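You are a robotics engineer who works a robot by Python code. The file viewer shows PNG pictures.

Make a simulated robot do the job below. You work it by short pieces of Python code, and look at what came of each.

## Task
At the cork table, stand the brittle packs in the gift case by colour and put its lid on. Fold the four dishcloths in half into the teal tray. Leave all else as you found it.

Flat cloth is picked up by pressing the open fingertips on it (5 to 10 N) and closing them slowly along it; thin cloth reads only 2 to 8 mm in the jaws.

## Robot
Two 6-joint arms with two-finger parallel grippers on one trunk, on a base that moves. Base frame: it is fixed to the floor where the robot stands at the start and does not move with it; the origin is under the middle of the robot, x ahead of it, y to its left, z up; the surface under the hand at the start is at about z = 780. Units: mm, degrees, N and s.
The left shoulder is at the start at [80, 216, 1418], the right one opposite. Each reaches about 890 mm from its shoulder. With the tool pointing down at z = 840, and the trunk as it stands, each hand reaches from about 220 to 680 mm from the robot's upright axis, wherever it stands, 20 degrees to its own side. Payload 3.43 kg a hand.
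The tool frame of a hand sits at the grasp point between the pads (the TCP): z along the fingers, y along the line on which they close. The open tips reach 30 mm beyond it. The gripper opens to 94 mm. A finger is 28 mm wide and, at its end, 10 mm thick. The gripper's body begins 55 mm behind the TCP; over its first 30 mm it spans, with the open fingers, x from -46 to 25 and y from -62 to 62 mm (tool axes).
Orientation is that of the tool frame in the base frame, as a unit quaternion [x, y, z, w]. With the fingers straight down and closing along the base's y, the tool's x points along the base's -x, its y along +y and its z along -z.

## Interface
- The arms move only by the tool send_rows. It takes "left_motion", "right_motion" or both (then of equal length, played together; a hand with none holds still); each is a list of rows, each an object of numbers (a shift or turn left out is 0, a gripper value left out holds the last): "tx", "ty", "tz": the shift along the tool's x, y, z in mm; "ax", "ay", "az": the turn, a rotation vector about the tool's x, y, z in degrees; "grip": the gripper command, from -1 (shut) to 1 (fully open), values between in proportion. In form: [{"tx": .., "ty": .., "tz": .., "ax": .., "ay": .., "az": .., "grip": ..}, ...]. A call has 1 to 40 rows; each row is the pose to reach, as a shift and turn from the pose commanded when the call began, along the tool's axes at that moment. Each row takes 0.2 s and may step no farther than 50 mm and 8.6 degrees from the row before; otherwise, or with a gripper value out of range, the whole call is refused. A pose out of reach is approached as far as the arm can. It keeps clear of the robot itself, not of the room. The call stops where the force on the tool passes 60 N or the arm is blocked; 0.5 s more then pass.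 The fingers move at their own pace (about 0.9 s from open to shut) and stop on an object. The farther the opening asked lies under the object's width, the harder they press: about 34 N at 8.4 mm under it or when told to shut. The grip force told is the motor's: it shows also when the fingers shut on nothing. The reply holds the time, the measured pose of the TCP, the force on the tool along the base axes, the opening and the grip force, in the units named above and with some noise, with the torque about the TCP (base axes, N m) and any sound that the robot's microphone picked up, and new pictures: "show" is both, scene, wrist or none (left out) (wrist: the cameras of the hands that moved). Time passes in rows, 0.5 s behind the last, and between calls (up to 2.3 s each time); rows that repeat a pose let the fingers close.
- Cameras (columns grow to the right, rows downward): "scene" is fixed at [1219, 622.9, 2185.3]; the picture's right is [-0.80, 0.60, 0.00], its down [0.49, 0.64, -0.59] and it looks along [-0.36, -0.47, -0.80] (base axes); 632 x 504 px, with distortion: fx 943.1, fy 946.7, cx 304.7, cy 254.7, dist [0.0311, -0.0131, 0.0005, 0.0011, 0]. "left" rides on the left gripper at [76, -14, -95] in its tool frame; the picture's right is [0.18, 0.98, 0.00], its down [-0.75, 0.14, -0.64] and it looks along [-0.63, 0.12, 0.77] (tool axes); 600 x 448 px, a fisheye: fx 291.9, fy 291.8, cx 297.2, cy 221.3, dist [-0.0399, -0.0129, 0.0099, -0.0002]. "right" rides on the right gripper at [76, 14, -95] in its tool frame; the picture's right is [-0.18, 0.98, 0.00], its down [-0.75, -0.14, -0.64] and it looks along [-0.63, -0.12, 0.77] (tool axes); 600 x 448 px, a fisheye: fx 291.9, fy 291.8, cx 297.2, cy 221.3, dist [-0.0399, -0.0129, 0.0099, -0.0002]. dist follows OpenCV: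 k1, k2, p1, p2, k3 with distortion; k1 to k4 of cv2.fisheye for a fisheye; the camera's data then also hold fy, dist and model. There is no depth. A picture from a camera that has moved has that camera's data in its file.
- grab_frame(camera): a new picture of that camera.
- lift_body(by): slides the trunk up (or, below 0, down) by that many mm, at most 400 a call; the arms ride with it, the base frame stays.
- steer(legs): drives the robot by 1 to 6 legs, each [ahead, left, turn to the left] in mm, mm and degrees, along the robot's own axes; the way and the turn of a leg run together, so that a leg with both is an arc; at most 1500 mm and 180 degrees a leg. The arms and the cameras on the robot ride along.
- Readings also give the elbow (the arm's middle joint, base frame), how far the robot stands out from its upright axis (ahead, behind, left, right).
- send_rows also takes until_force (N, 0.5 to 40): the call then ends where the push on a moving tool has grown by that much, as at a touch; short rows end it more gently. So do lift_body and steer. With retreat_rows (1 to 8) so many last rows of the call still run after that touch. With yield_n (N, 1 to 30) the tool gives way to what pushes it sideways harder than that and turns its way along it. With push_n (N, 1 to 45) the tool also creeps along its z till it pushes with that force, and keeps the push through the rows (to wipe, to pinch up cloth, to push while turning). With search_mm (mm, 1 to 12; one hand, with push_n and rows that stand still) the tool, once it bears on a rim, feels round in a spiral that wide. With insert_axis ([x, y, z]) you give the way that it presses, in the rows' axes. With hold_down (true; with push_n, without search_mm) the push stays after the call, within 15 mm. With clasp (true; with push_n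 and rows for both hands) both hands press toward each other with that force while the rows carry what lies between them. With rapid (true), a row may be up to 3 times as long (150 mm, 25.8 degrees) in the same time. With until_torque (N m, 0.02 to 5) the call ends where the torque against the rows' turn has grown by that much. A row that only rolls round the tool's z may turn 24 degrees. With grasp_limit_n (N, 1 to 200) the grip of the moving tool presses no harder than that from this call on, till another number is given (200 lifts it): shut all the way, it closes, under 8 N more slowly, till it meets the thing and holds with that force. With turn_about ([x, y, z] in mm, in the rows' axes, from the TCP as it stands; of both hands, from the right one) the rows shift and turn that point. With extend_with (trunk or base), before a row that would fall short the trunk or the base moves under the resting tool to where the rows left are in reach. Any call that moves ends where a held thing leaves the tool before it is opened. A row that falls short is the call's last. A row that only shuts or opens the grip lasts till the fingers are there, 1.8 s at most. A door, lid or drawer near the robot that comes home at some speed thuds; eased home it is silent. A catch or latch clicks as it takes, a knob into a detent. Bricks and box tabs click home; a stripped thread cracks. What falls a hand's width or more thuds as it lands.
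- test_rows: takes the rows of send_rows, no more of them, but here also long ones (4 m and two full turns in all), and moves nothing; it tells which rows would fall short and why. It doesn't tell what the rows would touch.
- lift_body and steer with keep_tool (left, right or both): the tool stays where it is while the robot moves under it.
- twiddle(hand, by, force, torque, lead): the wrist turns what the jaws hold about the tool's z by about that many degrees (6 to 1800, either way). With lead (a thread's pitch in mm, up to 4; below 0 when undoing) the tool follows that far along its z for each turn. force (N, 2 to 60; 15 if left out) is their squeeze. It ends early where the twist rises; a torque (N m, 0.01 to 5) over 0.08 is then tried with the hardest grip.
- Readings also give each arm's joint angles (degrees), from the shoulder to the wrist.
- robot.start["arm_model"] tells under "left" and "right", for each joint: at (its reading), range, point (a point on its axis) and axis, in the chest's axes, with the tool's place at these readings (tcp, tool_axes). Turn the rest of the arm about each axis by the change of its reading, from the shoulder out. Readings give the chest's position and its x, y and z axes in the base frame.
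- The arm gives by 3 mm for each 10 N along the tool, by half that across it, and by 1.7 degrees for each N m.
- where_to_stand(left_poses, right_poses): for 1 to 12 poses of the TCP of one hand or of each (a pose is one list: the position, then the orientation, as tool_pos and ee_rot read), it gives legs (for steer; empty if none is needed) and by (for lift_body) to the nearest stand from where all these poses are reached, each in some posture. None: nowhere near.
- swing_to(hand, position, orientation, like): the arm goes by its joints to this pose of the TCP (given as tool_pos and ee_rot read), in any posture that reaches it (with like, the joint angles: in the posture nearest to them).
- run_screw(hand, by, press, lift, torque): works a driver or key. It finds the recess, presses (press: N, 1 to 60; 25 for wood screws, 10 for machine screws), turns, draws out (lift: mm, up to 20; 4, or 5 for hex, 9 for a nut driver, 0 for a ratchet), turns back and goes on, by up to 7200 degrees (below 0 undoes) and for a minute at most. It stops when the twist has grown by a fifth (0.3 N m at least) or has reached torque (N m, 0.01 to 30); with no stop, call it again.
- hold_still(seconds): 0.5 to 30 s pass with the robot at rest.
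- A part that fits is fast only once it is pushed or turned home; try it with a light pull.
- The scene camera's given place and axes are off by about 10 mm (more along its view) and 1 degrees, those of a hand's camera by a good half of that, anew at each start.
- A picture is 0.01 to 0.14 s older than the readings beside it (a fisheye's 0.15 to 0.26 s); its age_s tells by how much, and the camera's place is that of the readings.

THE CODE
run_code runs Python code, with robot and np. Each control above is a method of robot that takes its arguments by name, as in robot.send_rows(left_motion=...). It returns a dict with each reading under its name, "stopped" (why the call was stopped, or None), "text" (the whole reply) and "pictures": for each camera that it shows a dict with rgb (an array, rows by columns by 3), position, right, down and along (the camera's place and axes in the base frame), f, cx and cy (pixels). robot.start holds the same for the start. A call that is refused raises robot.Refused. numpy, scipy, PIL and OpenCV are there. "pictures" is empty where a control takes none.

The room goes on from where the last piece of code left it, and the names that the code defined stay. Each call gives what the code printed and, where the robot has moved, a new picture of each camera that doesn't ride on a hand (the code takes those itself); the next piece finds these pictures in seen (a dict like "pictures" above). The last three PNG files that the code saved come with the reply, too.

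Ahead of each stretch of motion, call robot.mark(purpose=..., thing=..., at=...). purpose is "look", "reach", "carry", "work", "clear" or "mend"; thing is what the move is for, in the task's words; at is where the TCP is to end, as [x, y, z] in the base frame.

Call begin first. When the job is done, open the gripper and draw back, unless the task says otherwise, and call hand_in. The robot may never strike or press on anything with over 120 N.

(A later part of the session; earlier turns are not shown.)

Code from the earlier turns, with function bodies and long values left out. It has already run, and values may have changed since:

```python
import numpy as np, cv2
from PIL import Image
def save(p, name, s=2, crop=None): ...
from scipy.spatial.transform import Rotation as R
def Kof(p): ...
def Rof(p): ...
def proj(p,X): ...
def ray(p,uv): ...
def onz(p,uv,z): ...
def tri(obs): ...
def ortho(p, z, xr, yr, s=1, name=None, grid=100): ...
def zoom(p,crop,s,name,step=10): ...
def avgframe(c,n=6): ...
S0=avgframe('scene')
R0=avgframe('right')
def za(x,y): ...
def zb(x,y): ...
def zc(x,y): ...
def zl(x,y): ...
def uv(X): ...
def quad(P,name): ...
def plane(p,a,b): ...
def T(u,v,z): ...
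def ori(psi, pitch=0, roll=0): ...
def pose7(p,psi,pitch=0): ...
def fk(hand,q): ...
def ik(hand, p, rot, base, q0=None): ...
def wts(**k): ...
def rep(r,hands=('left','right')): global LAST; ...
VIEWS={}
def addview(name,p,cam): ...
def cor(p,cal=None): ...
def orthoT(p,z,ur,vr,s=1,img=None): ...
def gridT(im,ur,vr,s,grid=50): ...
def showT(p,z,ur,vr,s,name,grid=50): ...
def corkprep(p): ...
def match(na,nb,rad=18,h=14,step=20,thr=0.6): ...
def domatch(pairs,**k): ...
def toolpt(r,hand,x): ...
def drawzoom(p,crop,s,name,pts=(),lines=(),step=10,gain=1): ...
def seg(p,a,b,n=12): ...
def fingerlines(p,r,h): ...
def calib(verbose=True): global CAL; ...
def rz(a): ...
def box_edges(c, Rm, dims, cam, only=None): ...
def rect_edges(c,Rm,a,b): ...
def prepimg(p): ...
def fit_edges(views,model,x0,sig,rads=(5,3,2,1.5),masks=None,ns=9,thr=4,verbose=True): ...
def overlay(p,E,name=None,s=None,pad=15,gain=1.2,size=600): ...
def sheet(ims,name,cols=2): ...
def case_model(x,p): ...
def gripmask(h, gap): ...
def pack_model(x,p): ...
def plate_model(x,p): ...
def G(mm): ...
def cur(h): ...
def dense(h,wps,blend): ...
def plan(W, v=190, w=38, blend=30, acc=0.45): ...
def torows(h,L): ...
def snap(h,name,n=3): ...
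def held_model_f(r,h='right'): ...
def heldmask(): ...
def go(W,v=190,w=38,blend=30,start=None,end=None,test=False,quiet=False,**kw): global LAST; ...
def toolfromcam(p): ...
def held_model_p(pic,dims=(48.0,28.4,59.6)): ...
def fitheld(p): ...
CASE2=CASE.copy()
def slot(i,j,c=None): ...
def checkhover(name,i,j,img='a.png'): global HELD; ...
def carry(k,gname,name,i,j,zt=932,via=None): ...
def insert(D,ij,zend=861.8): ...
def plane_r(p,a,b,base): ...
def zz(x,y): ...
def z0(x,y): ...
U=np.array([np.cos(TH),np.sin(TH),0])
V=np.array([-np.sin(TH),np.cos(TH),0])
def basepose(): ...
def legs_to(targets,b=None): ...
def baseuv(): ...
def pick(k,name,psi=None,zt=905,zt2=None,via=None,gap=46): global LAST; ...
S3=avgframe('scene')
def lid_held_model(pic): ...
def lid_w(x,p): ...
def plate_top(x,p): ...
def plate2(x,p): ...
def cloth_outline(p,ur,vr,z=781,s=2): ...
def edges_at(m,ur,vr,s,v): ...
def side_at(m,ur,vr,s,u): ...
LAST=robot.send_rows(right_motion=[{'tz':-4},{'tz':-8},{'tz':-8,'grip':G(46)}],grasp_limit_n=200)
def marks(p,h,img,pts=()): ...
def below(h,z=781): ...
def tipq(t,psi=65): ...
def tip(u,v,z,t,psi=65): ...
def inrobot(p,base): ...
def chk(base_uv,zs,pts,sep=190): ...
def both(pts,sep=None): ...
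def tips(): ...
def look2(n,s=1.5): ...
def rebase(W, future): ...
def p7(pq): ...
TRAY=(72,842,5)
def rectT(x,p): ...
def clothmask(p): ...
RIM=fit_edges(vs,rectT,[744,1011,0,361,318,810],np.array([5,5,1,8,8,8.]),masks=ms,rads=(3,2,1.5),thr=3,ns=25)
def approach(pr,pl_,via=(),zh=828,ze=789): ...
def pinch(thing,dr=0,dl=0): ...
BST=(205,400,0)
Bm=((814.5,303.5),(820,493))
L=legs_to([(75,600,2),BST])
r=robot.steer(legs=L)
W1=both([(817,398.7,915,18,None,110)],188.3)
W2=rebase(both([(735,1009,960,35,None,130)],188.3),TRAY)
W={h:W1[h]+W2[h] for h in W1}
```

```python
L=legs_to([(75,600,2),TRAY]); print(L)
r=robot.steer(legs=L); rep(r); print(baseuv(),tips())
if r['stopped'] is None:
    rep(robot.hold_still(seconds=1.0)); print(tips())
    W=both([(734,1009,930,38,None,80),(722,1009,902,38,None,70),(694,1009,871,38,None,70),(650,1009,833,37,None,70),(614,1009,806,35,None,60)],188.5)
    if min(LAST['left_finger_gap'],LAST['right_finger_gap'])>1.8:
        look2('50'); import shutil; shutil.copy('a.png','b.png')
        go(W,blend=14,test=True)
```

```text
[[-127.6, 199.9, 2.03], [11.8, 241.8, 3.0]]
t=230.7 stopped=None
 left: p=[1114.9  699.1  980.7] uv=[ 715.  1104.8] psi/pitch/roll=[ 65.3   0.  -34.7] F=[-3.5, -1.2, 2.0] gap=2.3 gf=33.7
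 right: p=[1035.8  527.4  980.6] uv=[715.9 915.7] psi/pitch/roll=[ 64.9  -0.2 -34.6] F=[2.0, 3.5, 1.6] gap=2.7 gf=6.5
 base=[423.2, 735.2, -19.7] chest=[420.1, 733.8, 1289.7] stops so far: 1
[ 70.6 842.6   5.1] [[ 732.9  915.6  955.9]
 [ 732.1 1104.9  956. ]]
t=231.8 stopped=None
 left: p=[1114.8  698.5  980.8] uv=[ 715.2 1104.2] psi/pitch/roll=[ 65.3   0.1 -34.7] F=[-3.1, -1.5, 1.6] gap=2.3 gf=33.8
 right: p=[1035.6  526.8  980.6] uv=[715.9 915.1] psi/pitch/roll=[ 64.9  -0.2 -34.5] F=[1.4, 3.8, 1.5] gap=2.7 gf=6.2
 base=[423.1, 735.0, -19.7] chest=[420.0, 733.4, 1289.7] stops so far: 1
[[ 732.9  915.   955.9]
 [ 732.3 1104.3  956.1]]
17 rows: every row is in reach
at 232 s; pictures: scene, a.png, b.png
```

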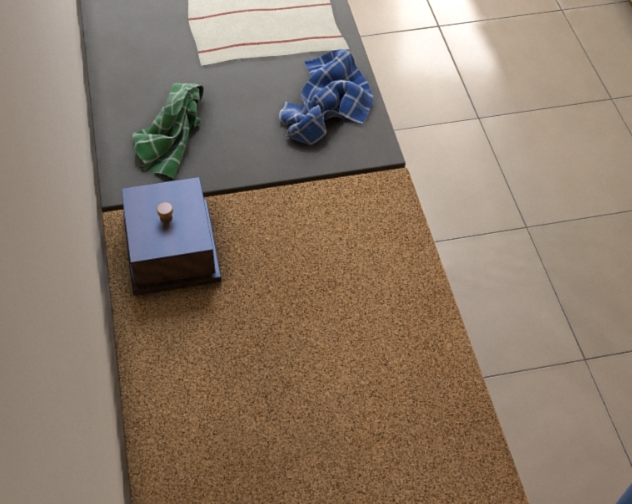

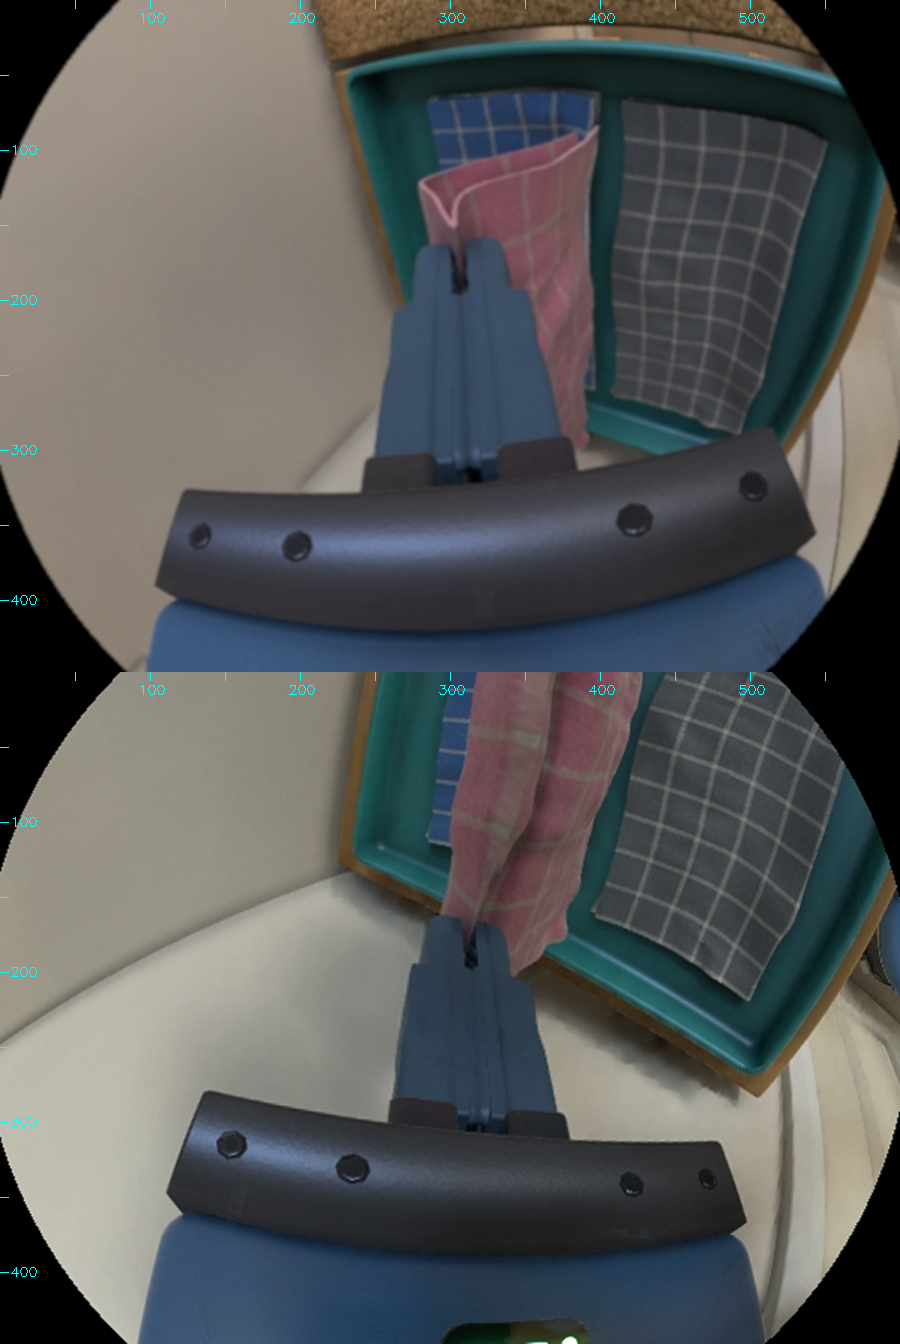

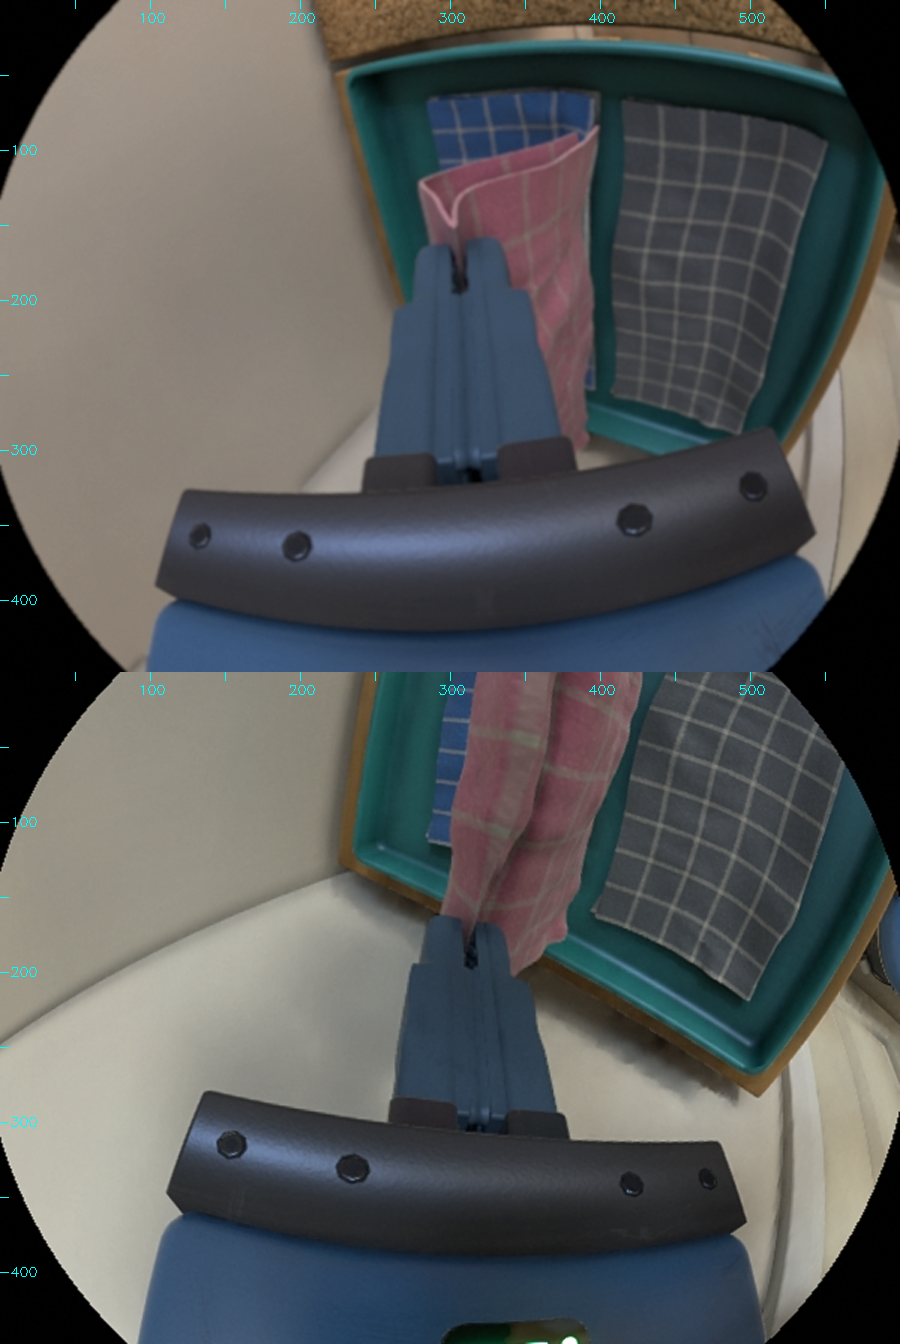

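```python
W=both([(734,1009,930,38,None,80),(722,1009,902,38,None,70),(694,1009,871,38,None,70),(650,1009,833,37,None,70),(614,1009,806,35,None,60)],187.3)
go(W,blend=14,end=[None]); print(tips())
look2('51');
```

```text
t=236.6 stopped=None
 right: p=[928.7 578.2 830.1] uv=[597.3 916.5] psi/pitch/roll=[ 65.1  -0.2 -35.2] F=[1.1, 0.8, 2.2] gap=2.7 gf=7.1
 left: p=[1006.3  747.   830.4] uv=[ 596.3 1102.3] psi/pitch/roll=[ 64.9   0.1 -35. ] F=[0.8, -0.9, 1.8] gap=2.3 gf=33.7
 base=[423.1, 735.0, -19.7] chest=[419.8, 733.3, 1289.7] left joints allow a turn about the tool's z of: [250.0, -80.0] | right joints allow a turn about the tool's z of: [220.0, -120.0] | stops so far: 1
[[ 614.6  916.4  805.6]
 [ 613.5 1102.3  805.8]]
at 237 s; pictures: scene, a.png
```

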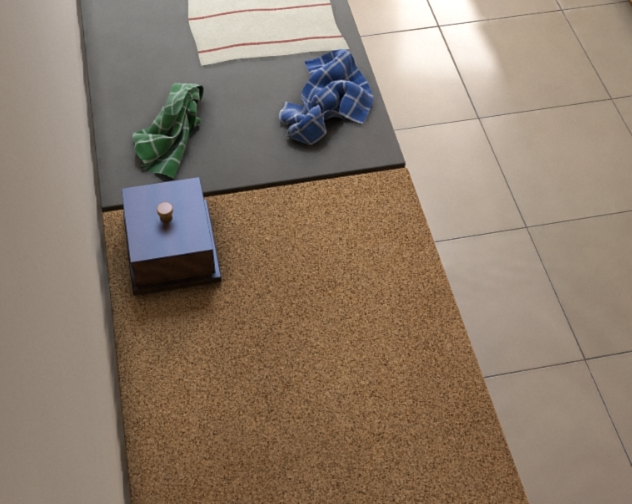

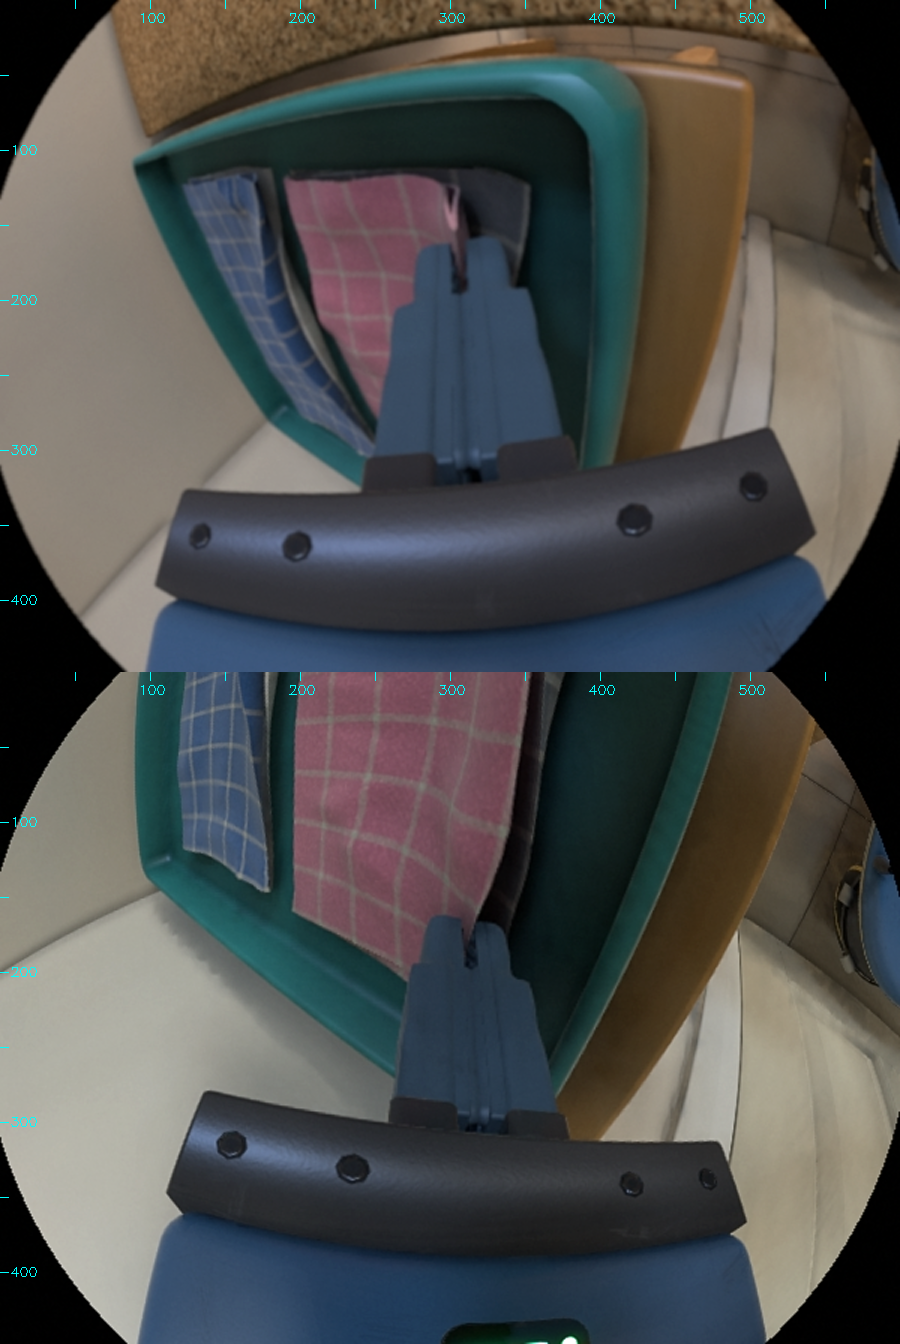

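```python
W=both([(591,1009,840,35,None,70),(600,1000,890,33,94,110),(625,965,965,35,None,140)],192)
for h in W: W[h][0]=both([(591,1009,840,35,None,70)],186.5)[h][0]
robot.mark(purpose='clear',thing='pink dishcloth',at=list(W['right'][-1][0]))
go(W,blend=[15,25],start=[20],test=True)
go(W,blend=[15,25],start=[20],end=[None,None]); print(tips())
rep(robot.hold_still(seconds=1.0))
a=snap('right','R52',6);b=snap('left','L52',6)
save(a,'a.png',2);save(b,'b.png',2)
ur=(550,940);vr=(840,1180)
sheet([gridT(orthoT(cor(p),793,ur,vr,1.8),ur,vr,1.8,50) for p in (a,b)],'c.png')
```

```text
12 rows: every row is in reach
t=240.0 stopped=None
 right: p=[918.  529.8 989.7] uv=[608.1 868.1] psi/pitch/roll=[ 64.8   0.1 -34.8] F=[-0.3, 0.8, 1.0] gap=94.1 gf=0.0
 left: p=[999.6 705.  990.3] uv=[ 608.  1061.4] psi/pitch/roll=[ 65.2  -0.1 -34.7] F=[-1.1, 1.4, -1.7] gap=94.1 gf=0.0
 base=[423.1, 735.0, -19.7] chest=[419.8, 733.4, 1289.7] left joints allow a turn about the tool's z of: [260.0, -80.0] | right joints allow a turn about the tool's z of: [230.0, -100.0] | stops so far: 1
[[ 625.2  868.1  965.1]
 [ 625.1 1061.4  965.6]]
t=241.0 stopped=None
 left: p=[999.7 705.1 990.1] uv=[ 608.  1061.5] psi/pitch/roll=[ 65.2  -0.1 -34.7] F=[-0.9, 1.3, -1.9] gap=94.1 gf=0.0
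 right: p=[918.  529.9 989.4] uv=[608.  868.2] psi/pitch/roll=[ 64.8   0.  -34.7] F=[-0.3, 0.9, 0.9] gap=94.1 gf=0.1
 base=[423.1, 735.0, -19.7] chest=[419.9, 733.3, 1289.7] stops so far: 1
at 241 s; pictures: scene, a.png, b.png, c.png
```

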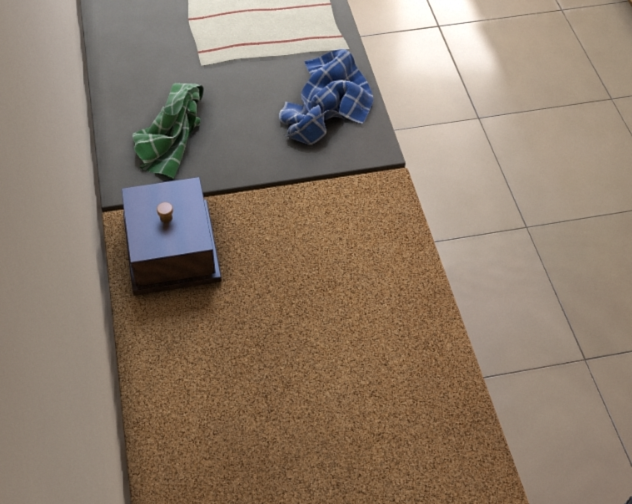

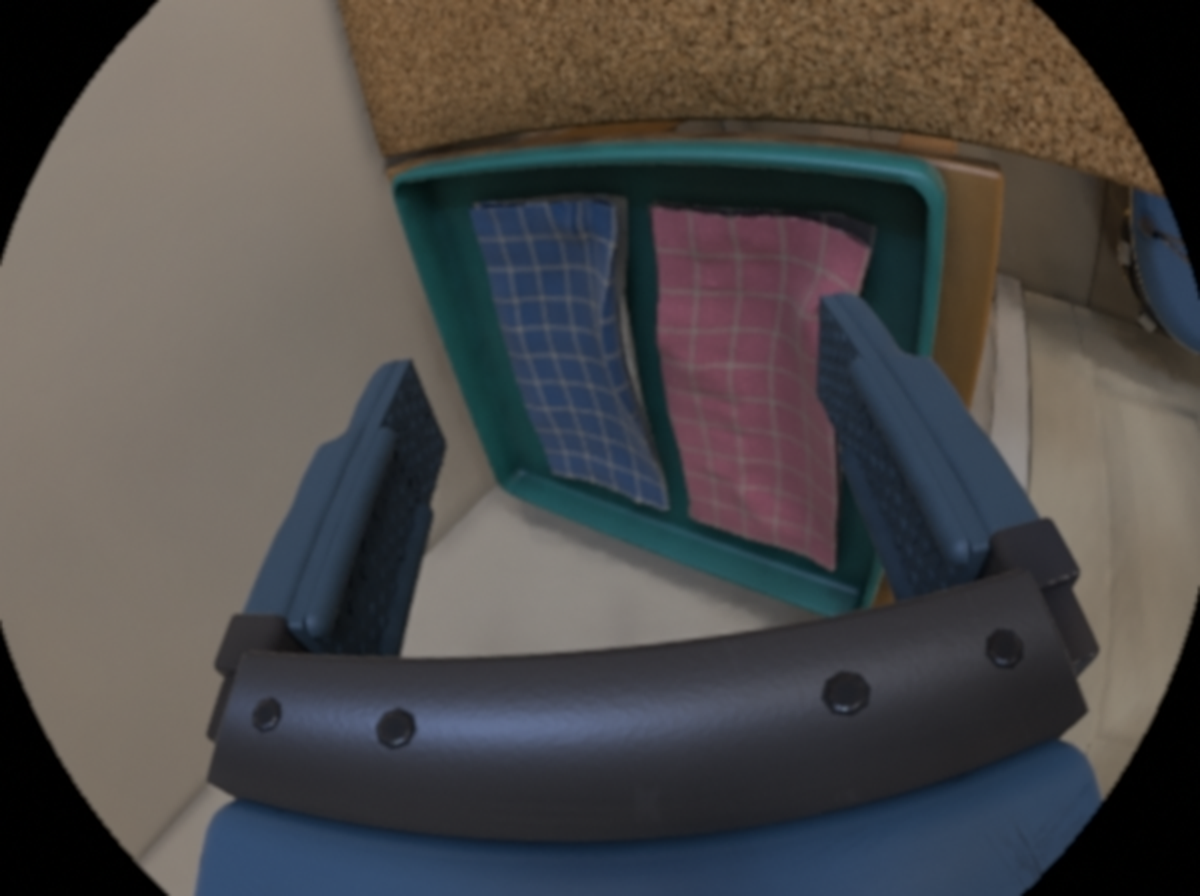

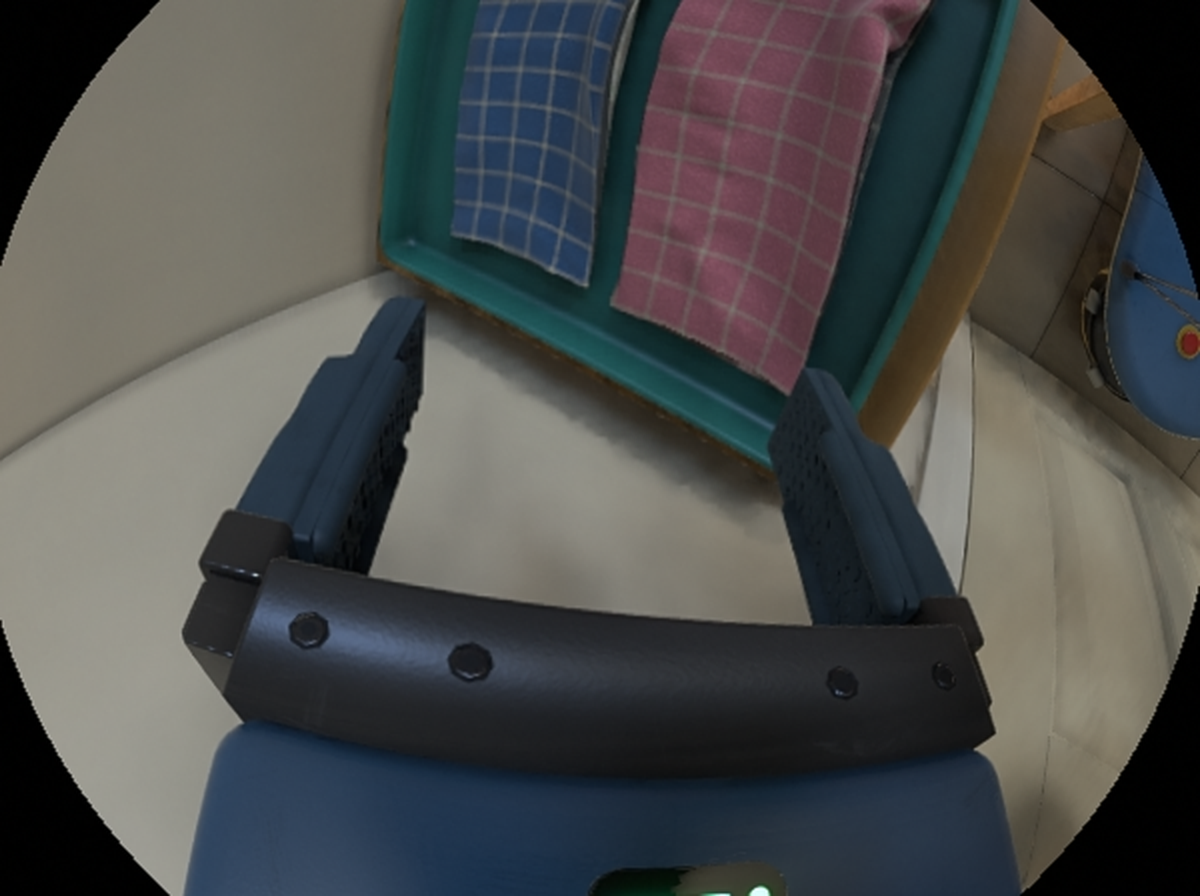

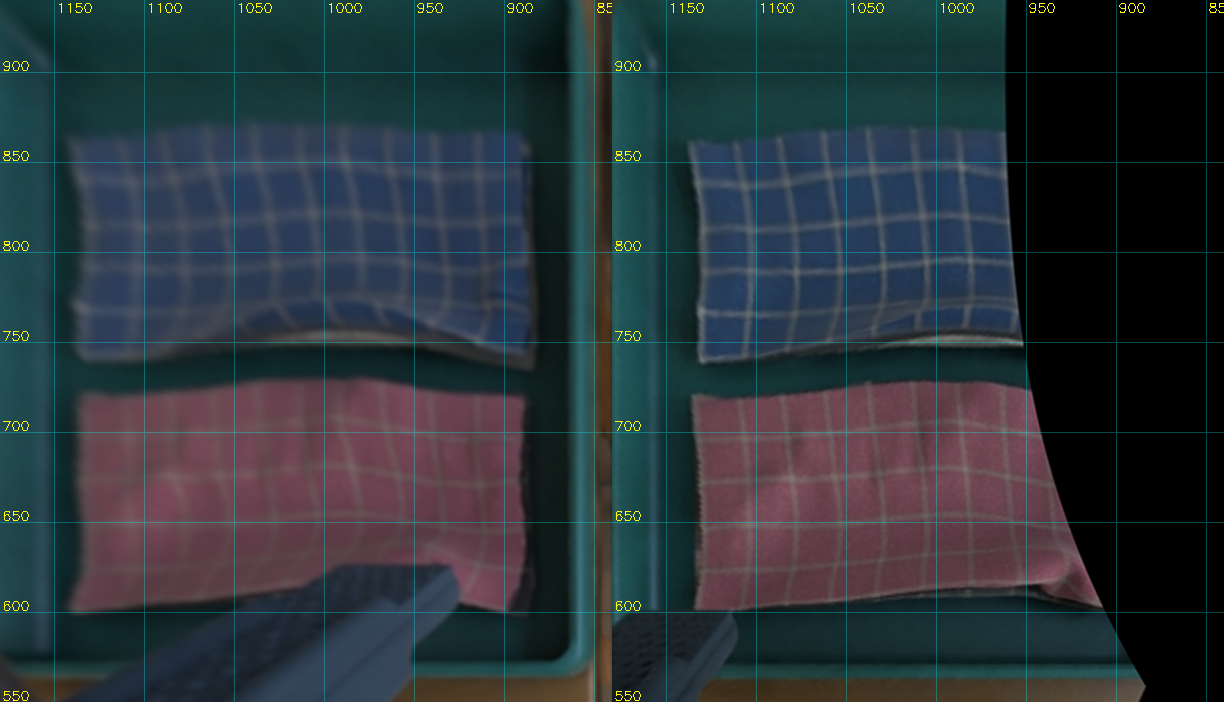

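```python
SF=avgframe('scene',8); addview('SF',SF,'scene')
def lid_full(x,p): return box_edges(np.array([x[0],x[1],x[3]]),rz(x[2])@R.from_euler('xy',x[4:6],degrees=True).as_matrix(),[167.4,141.4,71.2],p['position'])
lf=fit_edges([SF],lid_full,[778.5,-358,65,829.8,0,0],np.array([3,3,2,1,1,1]),rads=(2,1.5,1.2),thr=3,ns=25)
print('lid-case',lf[:2]-CASE2[:2],'yaw',lf[2]-65,'bottom z',lf[3]-35.6)
a=overlay(SF,lid_full(lf,cor(SF)),size=600,gain=1.8,pad=20)
d=np.clip(np.abs(SF['rgb'].astype(float)-S3['rgb'].astype(float))*3,0,255).astype(np.uint8)
b=np.zeros_like(a); dd=np.clip(np.abs(SF['rgb'].astype(float)-S0['rgb'].astype(float))*3,0,255).astype(np.uint8)[:300,90:390]; b[:600,:600]=cv2.resize(dd,(600,600))
sheet([a,b],'a.png')
print(fit_edges([VIEWS['R52'],VIEWS['L52']],rectT,RIM,np.array([5,5,1,1,1,1.]),masks=[gripmask('right',94),gripmask('left',94)],rads=(3,2,1.5),thr=3,ns=25)-RIM)
```

```text
[ 778.41 -360.72   65.27  828.78   -0.07    0.06] n 158 med 0.12 sd [0.32 0.62 0.15 0.81 0.29 0.14]
lid-case [-0.2 -2.8] yaw 0.26800066078918405 bottom z 793.1751055382025
[ 741.37 1011.14    0.17  354.65  311.89  815.56] n 138 med 0.22 sd [0.26 0.22 0.06 0.53 0.28 0.33]
[-1.1  3.1  0.1 -0.1 -1.9  0.5]
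at 241 s; pictures: a.png
```

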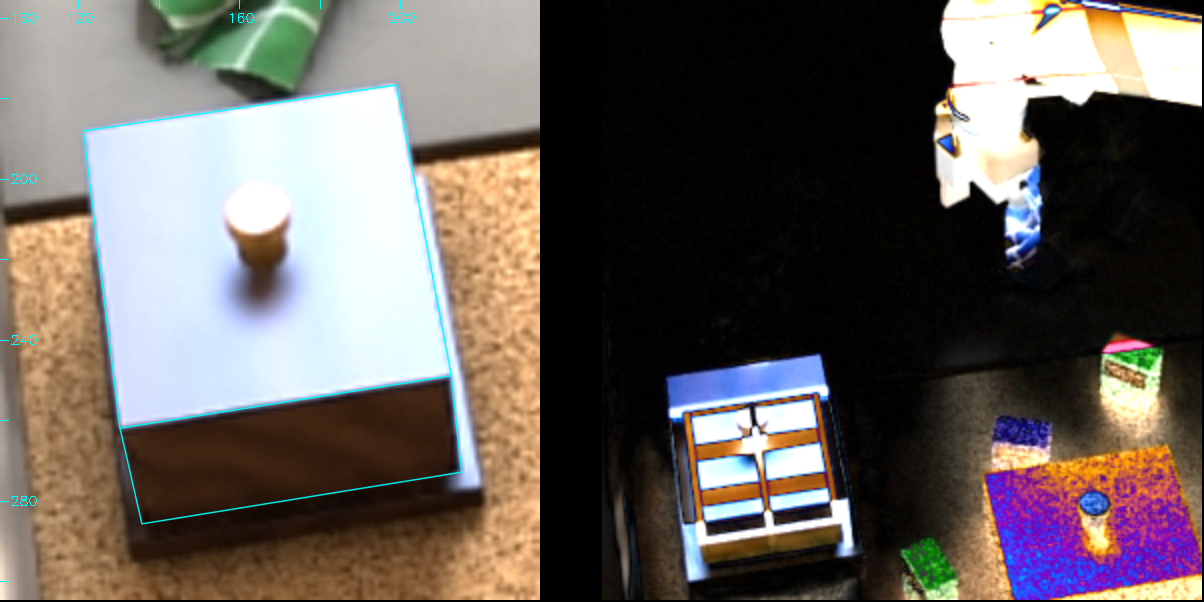

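```python
Rc=rz(-25); c0=np.array([778.5,-358.1,0])
def wall_rectify(p,face,s=6,zr=(772,832),off=None,span=(-95,95)):
    # unwrap a vertical plane of the case; face 'front' (toward the robot) or 'left'
    q=cor(p); zs=np.arange(zr[1],zr[0],-1/s); ts=np.arange(span[0],span[1],1/s); Tt,Z=np.meshgrid(ts,zs)
    if face=='front': X=c0+(-(off or 63.05))*U+(-Tt.reshape(-1,1))*V
    else: X=c0+(off or 76.15)*V+Tt.reshape(-1,1)*U
    X=X+np.c_[np.zeros((Z.size,2)),Z.ravel()]
    m=proj(q,X).astype(np.float32); im=cv2.remap(p['rgb'],m[:,0].reshape(Z.shape),m[:,1].reshape(Z.shape),cv2.INTER_CUBIC)
    im=np.ascontiguousarray((255*(im/255.)**.7).astype(np.uint8))
    for z in range(775,zr[1],5):
        r_=int((zr[1]-z)*s); cv2.line(im,(0,r_),(25,r_),(0,255,255),1); cv2.line(im,(im.shape[1]//2-8,r_),(im.shape[1]//2+8,r_),(0,255,255),1); cv2.putText(im,str(z),(28,r_+4),0,.4,(0,255,255),1)
    return im
Image.fromarray(np.vstack([wall_rectify(VIEWS['R12'],'front'),wall_rectify(VIEWS['R10'],'left'),wall_rectify(VIEWS['R3'],'left')])).save('a.png')
Image.fromarray(np.vstack([wall_rectify(VIEWS['R12'],'front',off=77.3),wall_rectify(VIEWS['R10'],'left',off=90.4),wall_rectify(R0,'front',off=77.3)])).save('b.png')
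def floor_model(x,p):
    E=[]
    for i in(-.5,.5):
        for j in(0,1): E+=rect_edges(c0+Rc@np.array([i*59.1,j*52.1,x[0]]),Rc,52.7,32.9)
    return E
p=VIEWS['R5']; q=cor(p)
sheet([drawzoom(p,(240,0,520,200),2.2,None,lines=[seg(q,a,b) for a,b,v in floor_model([z],q)+rect_edges(c0+Rc@np.array([-29.55,-52.1,z]),Rc,52.7,32.9)],step=50,gain=1.8) for z in (791,795)],'c.png')
```

```text
at 241 s; pictures: a.png, b.png, c.png
```

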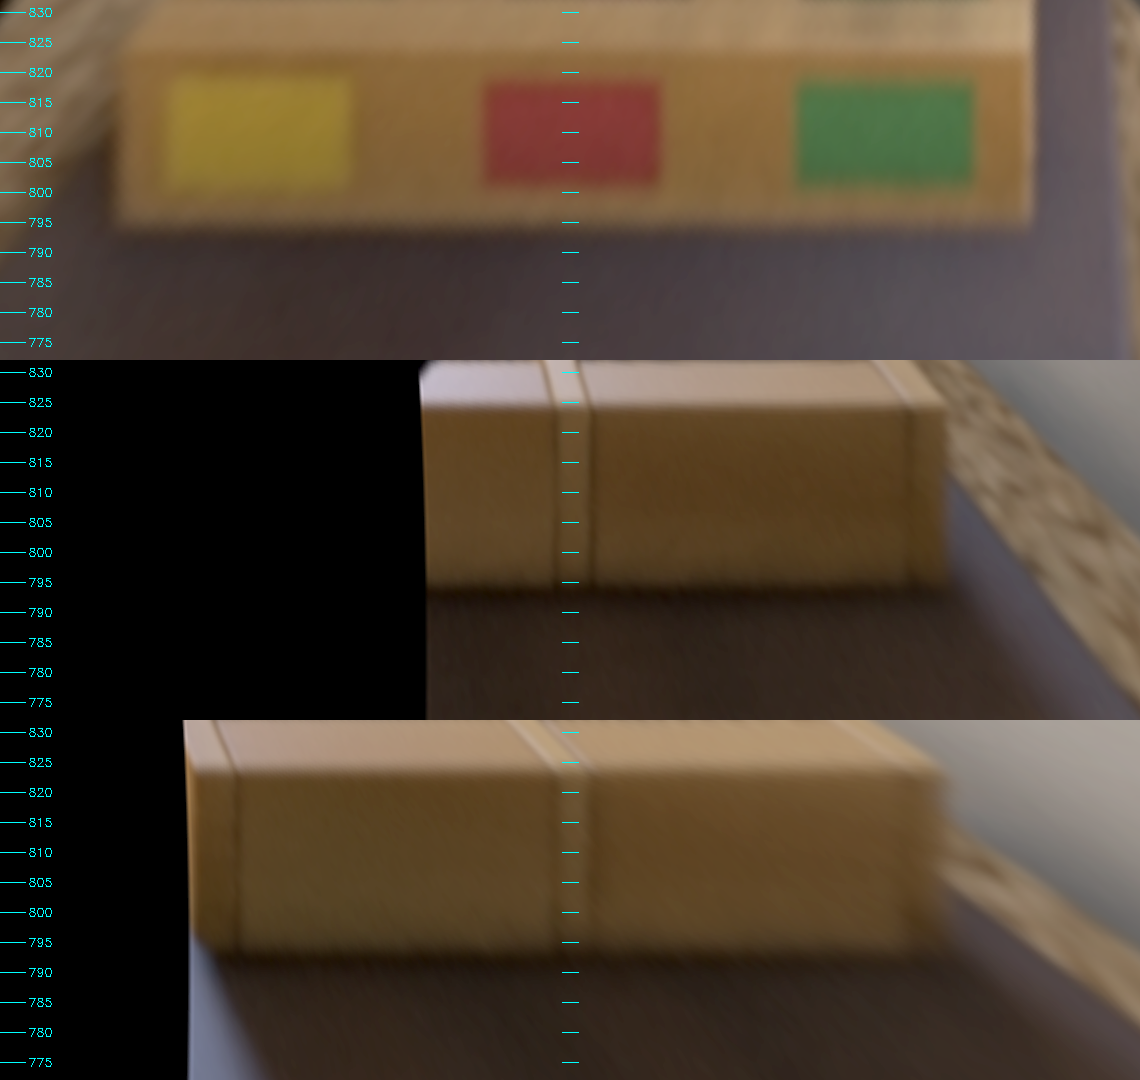

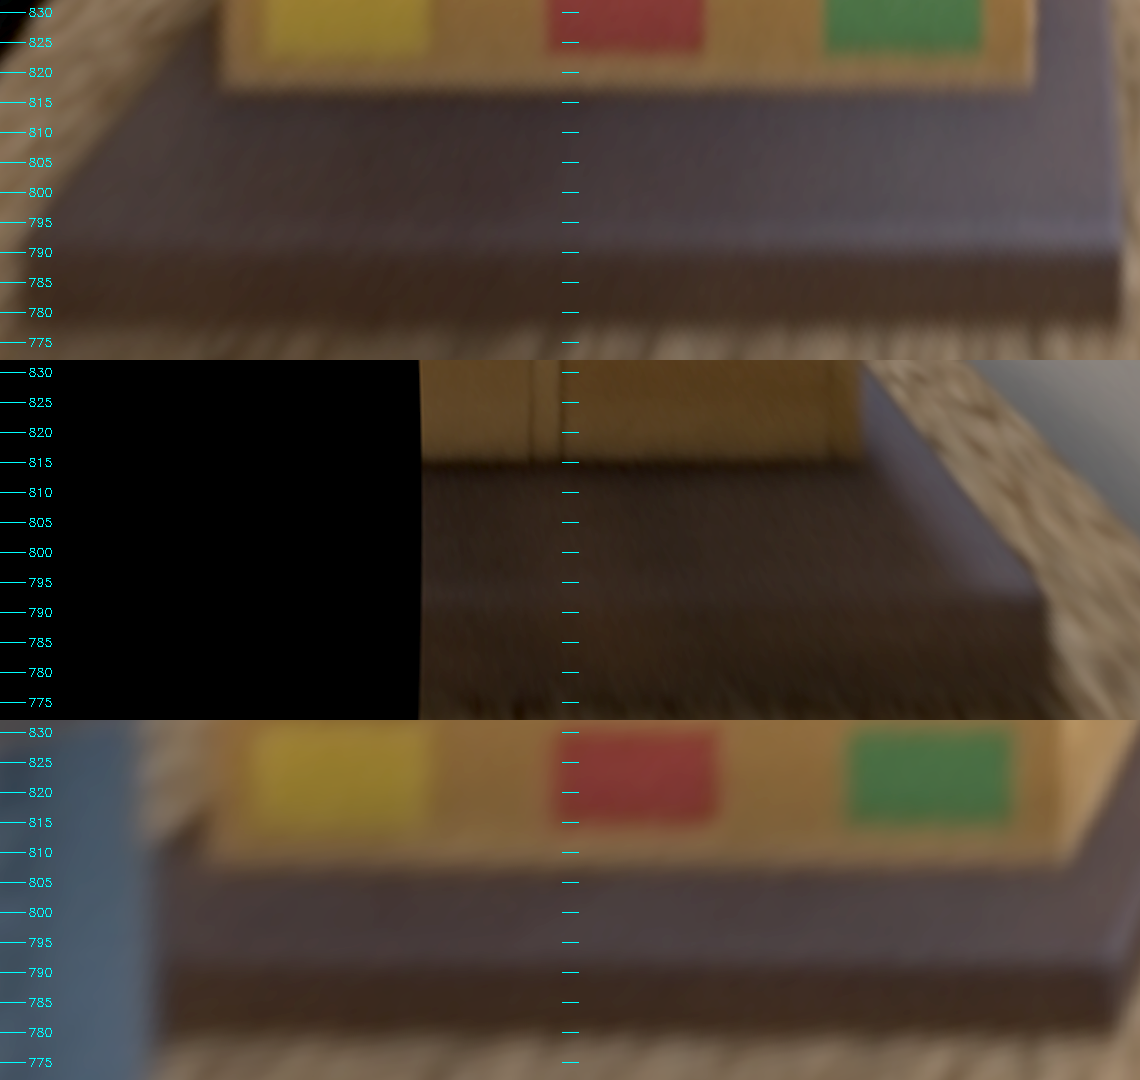

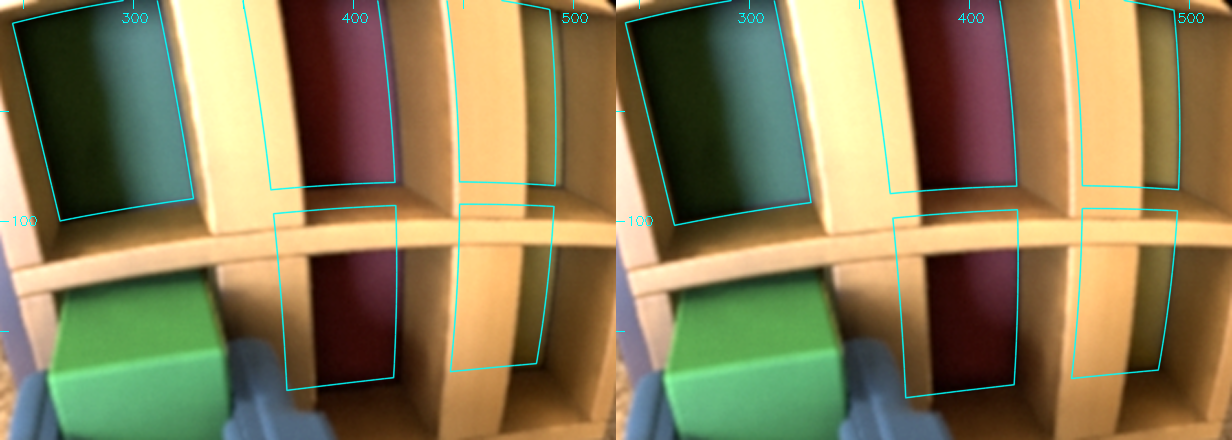

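Request:
hand_in()

```text
Handed in.
```

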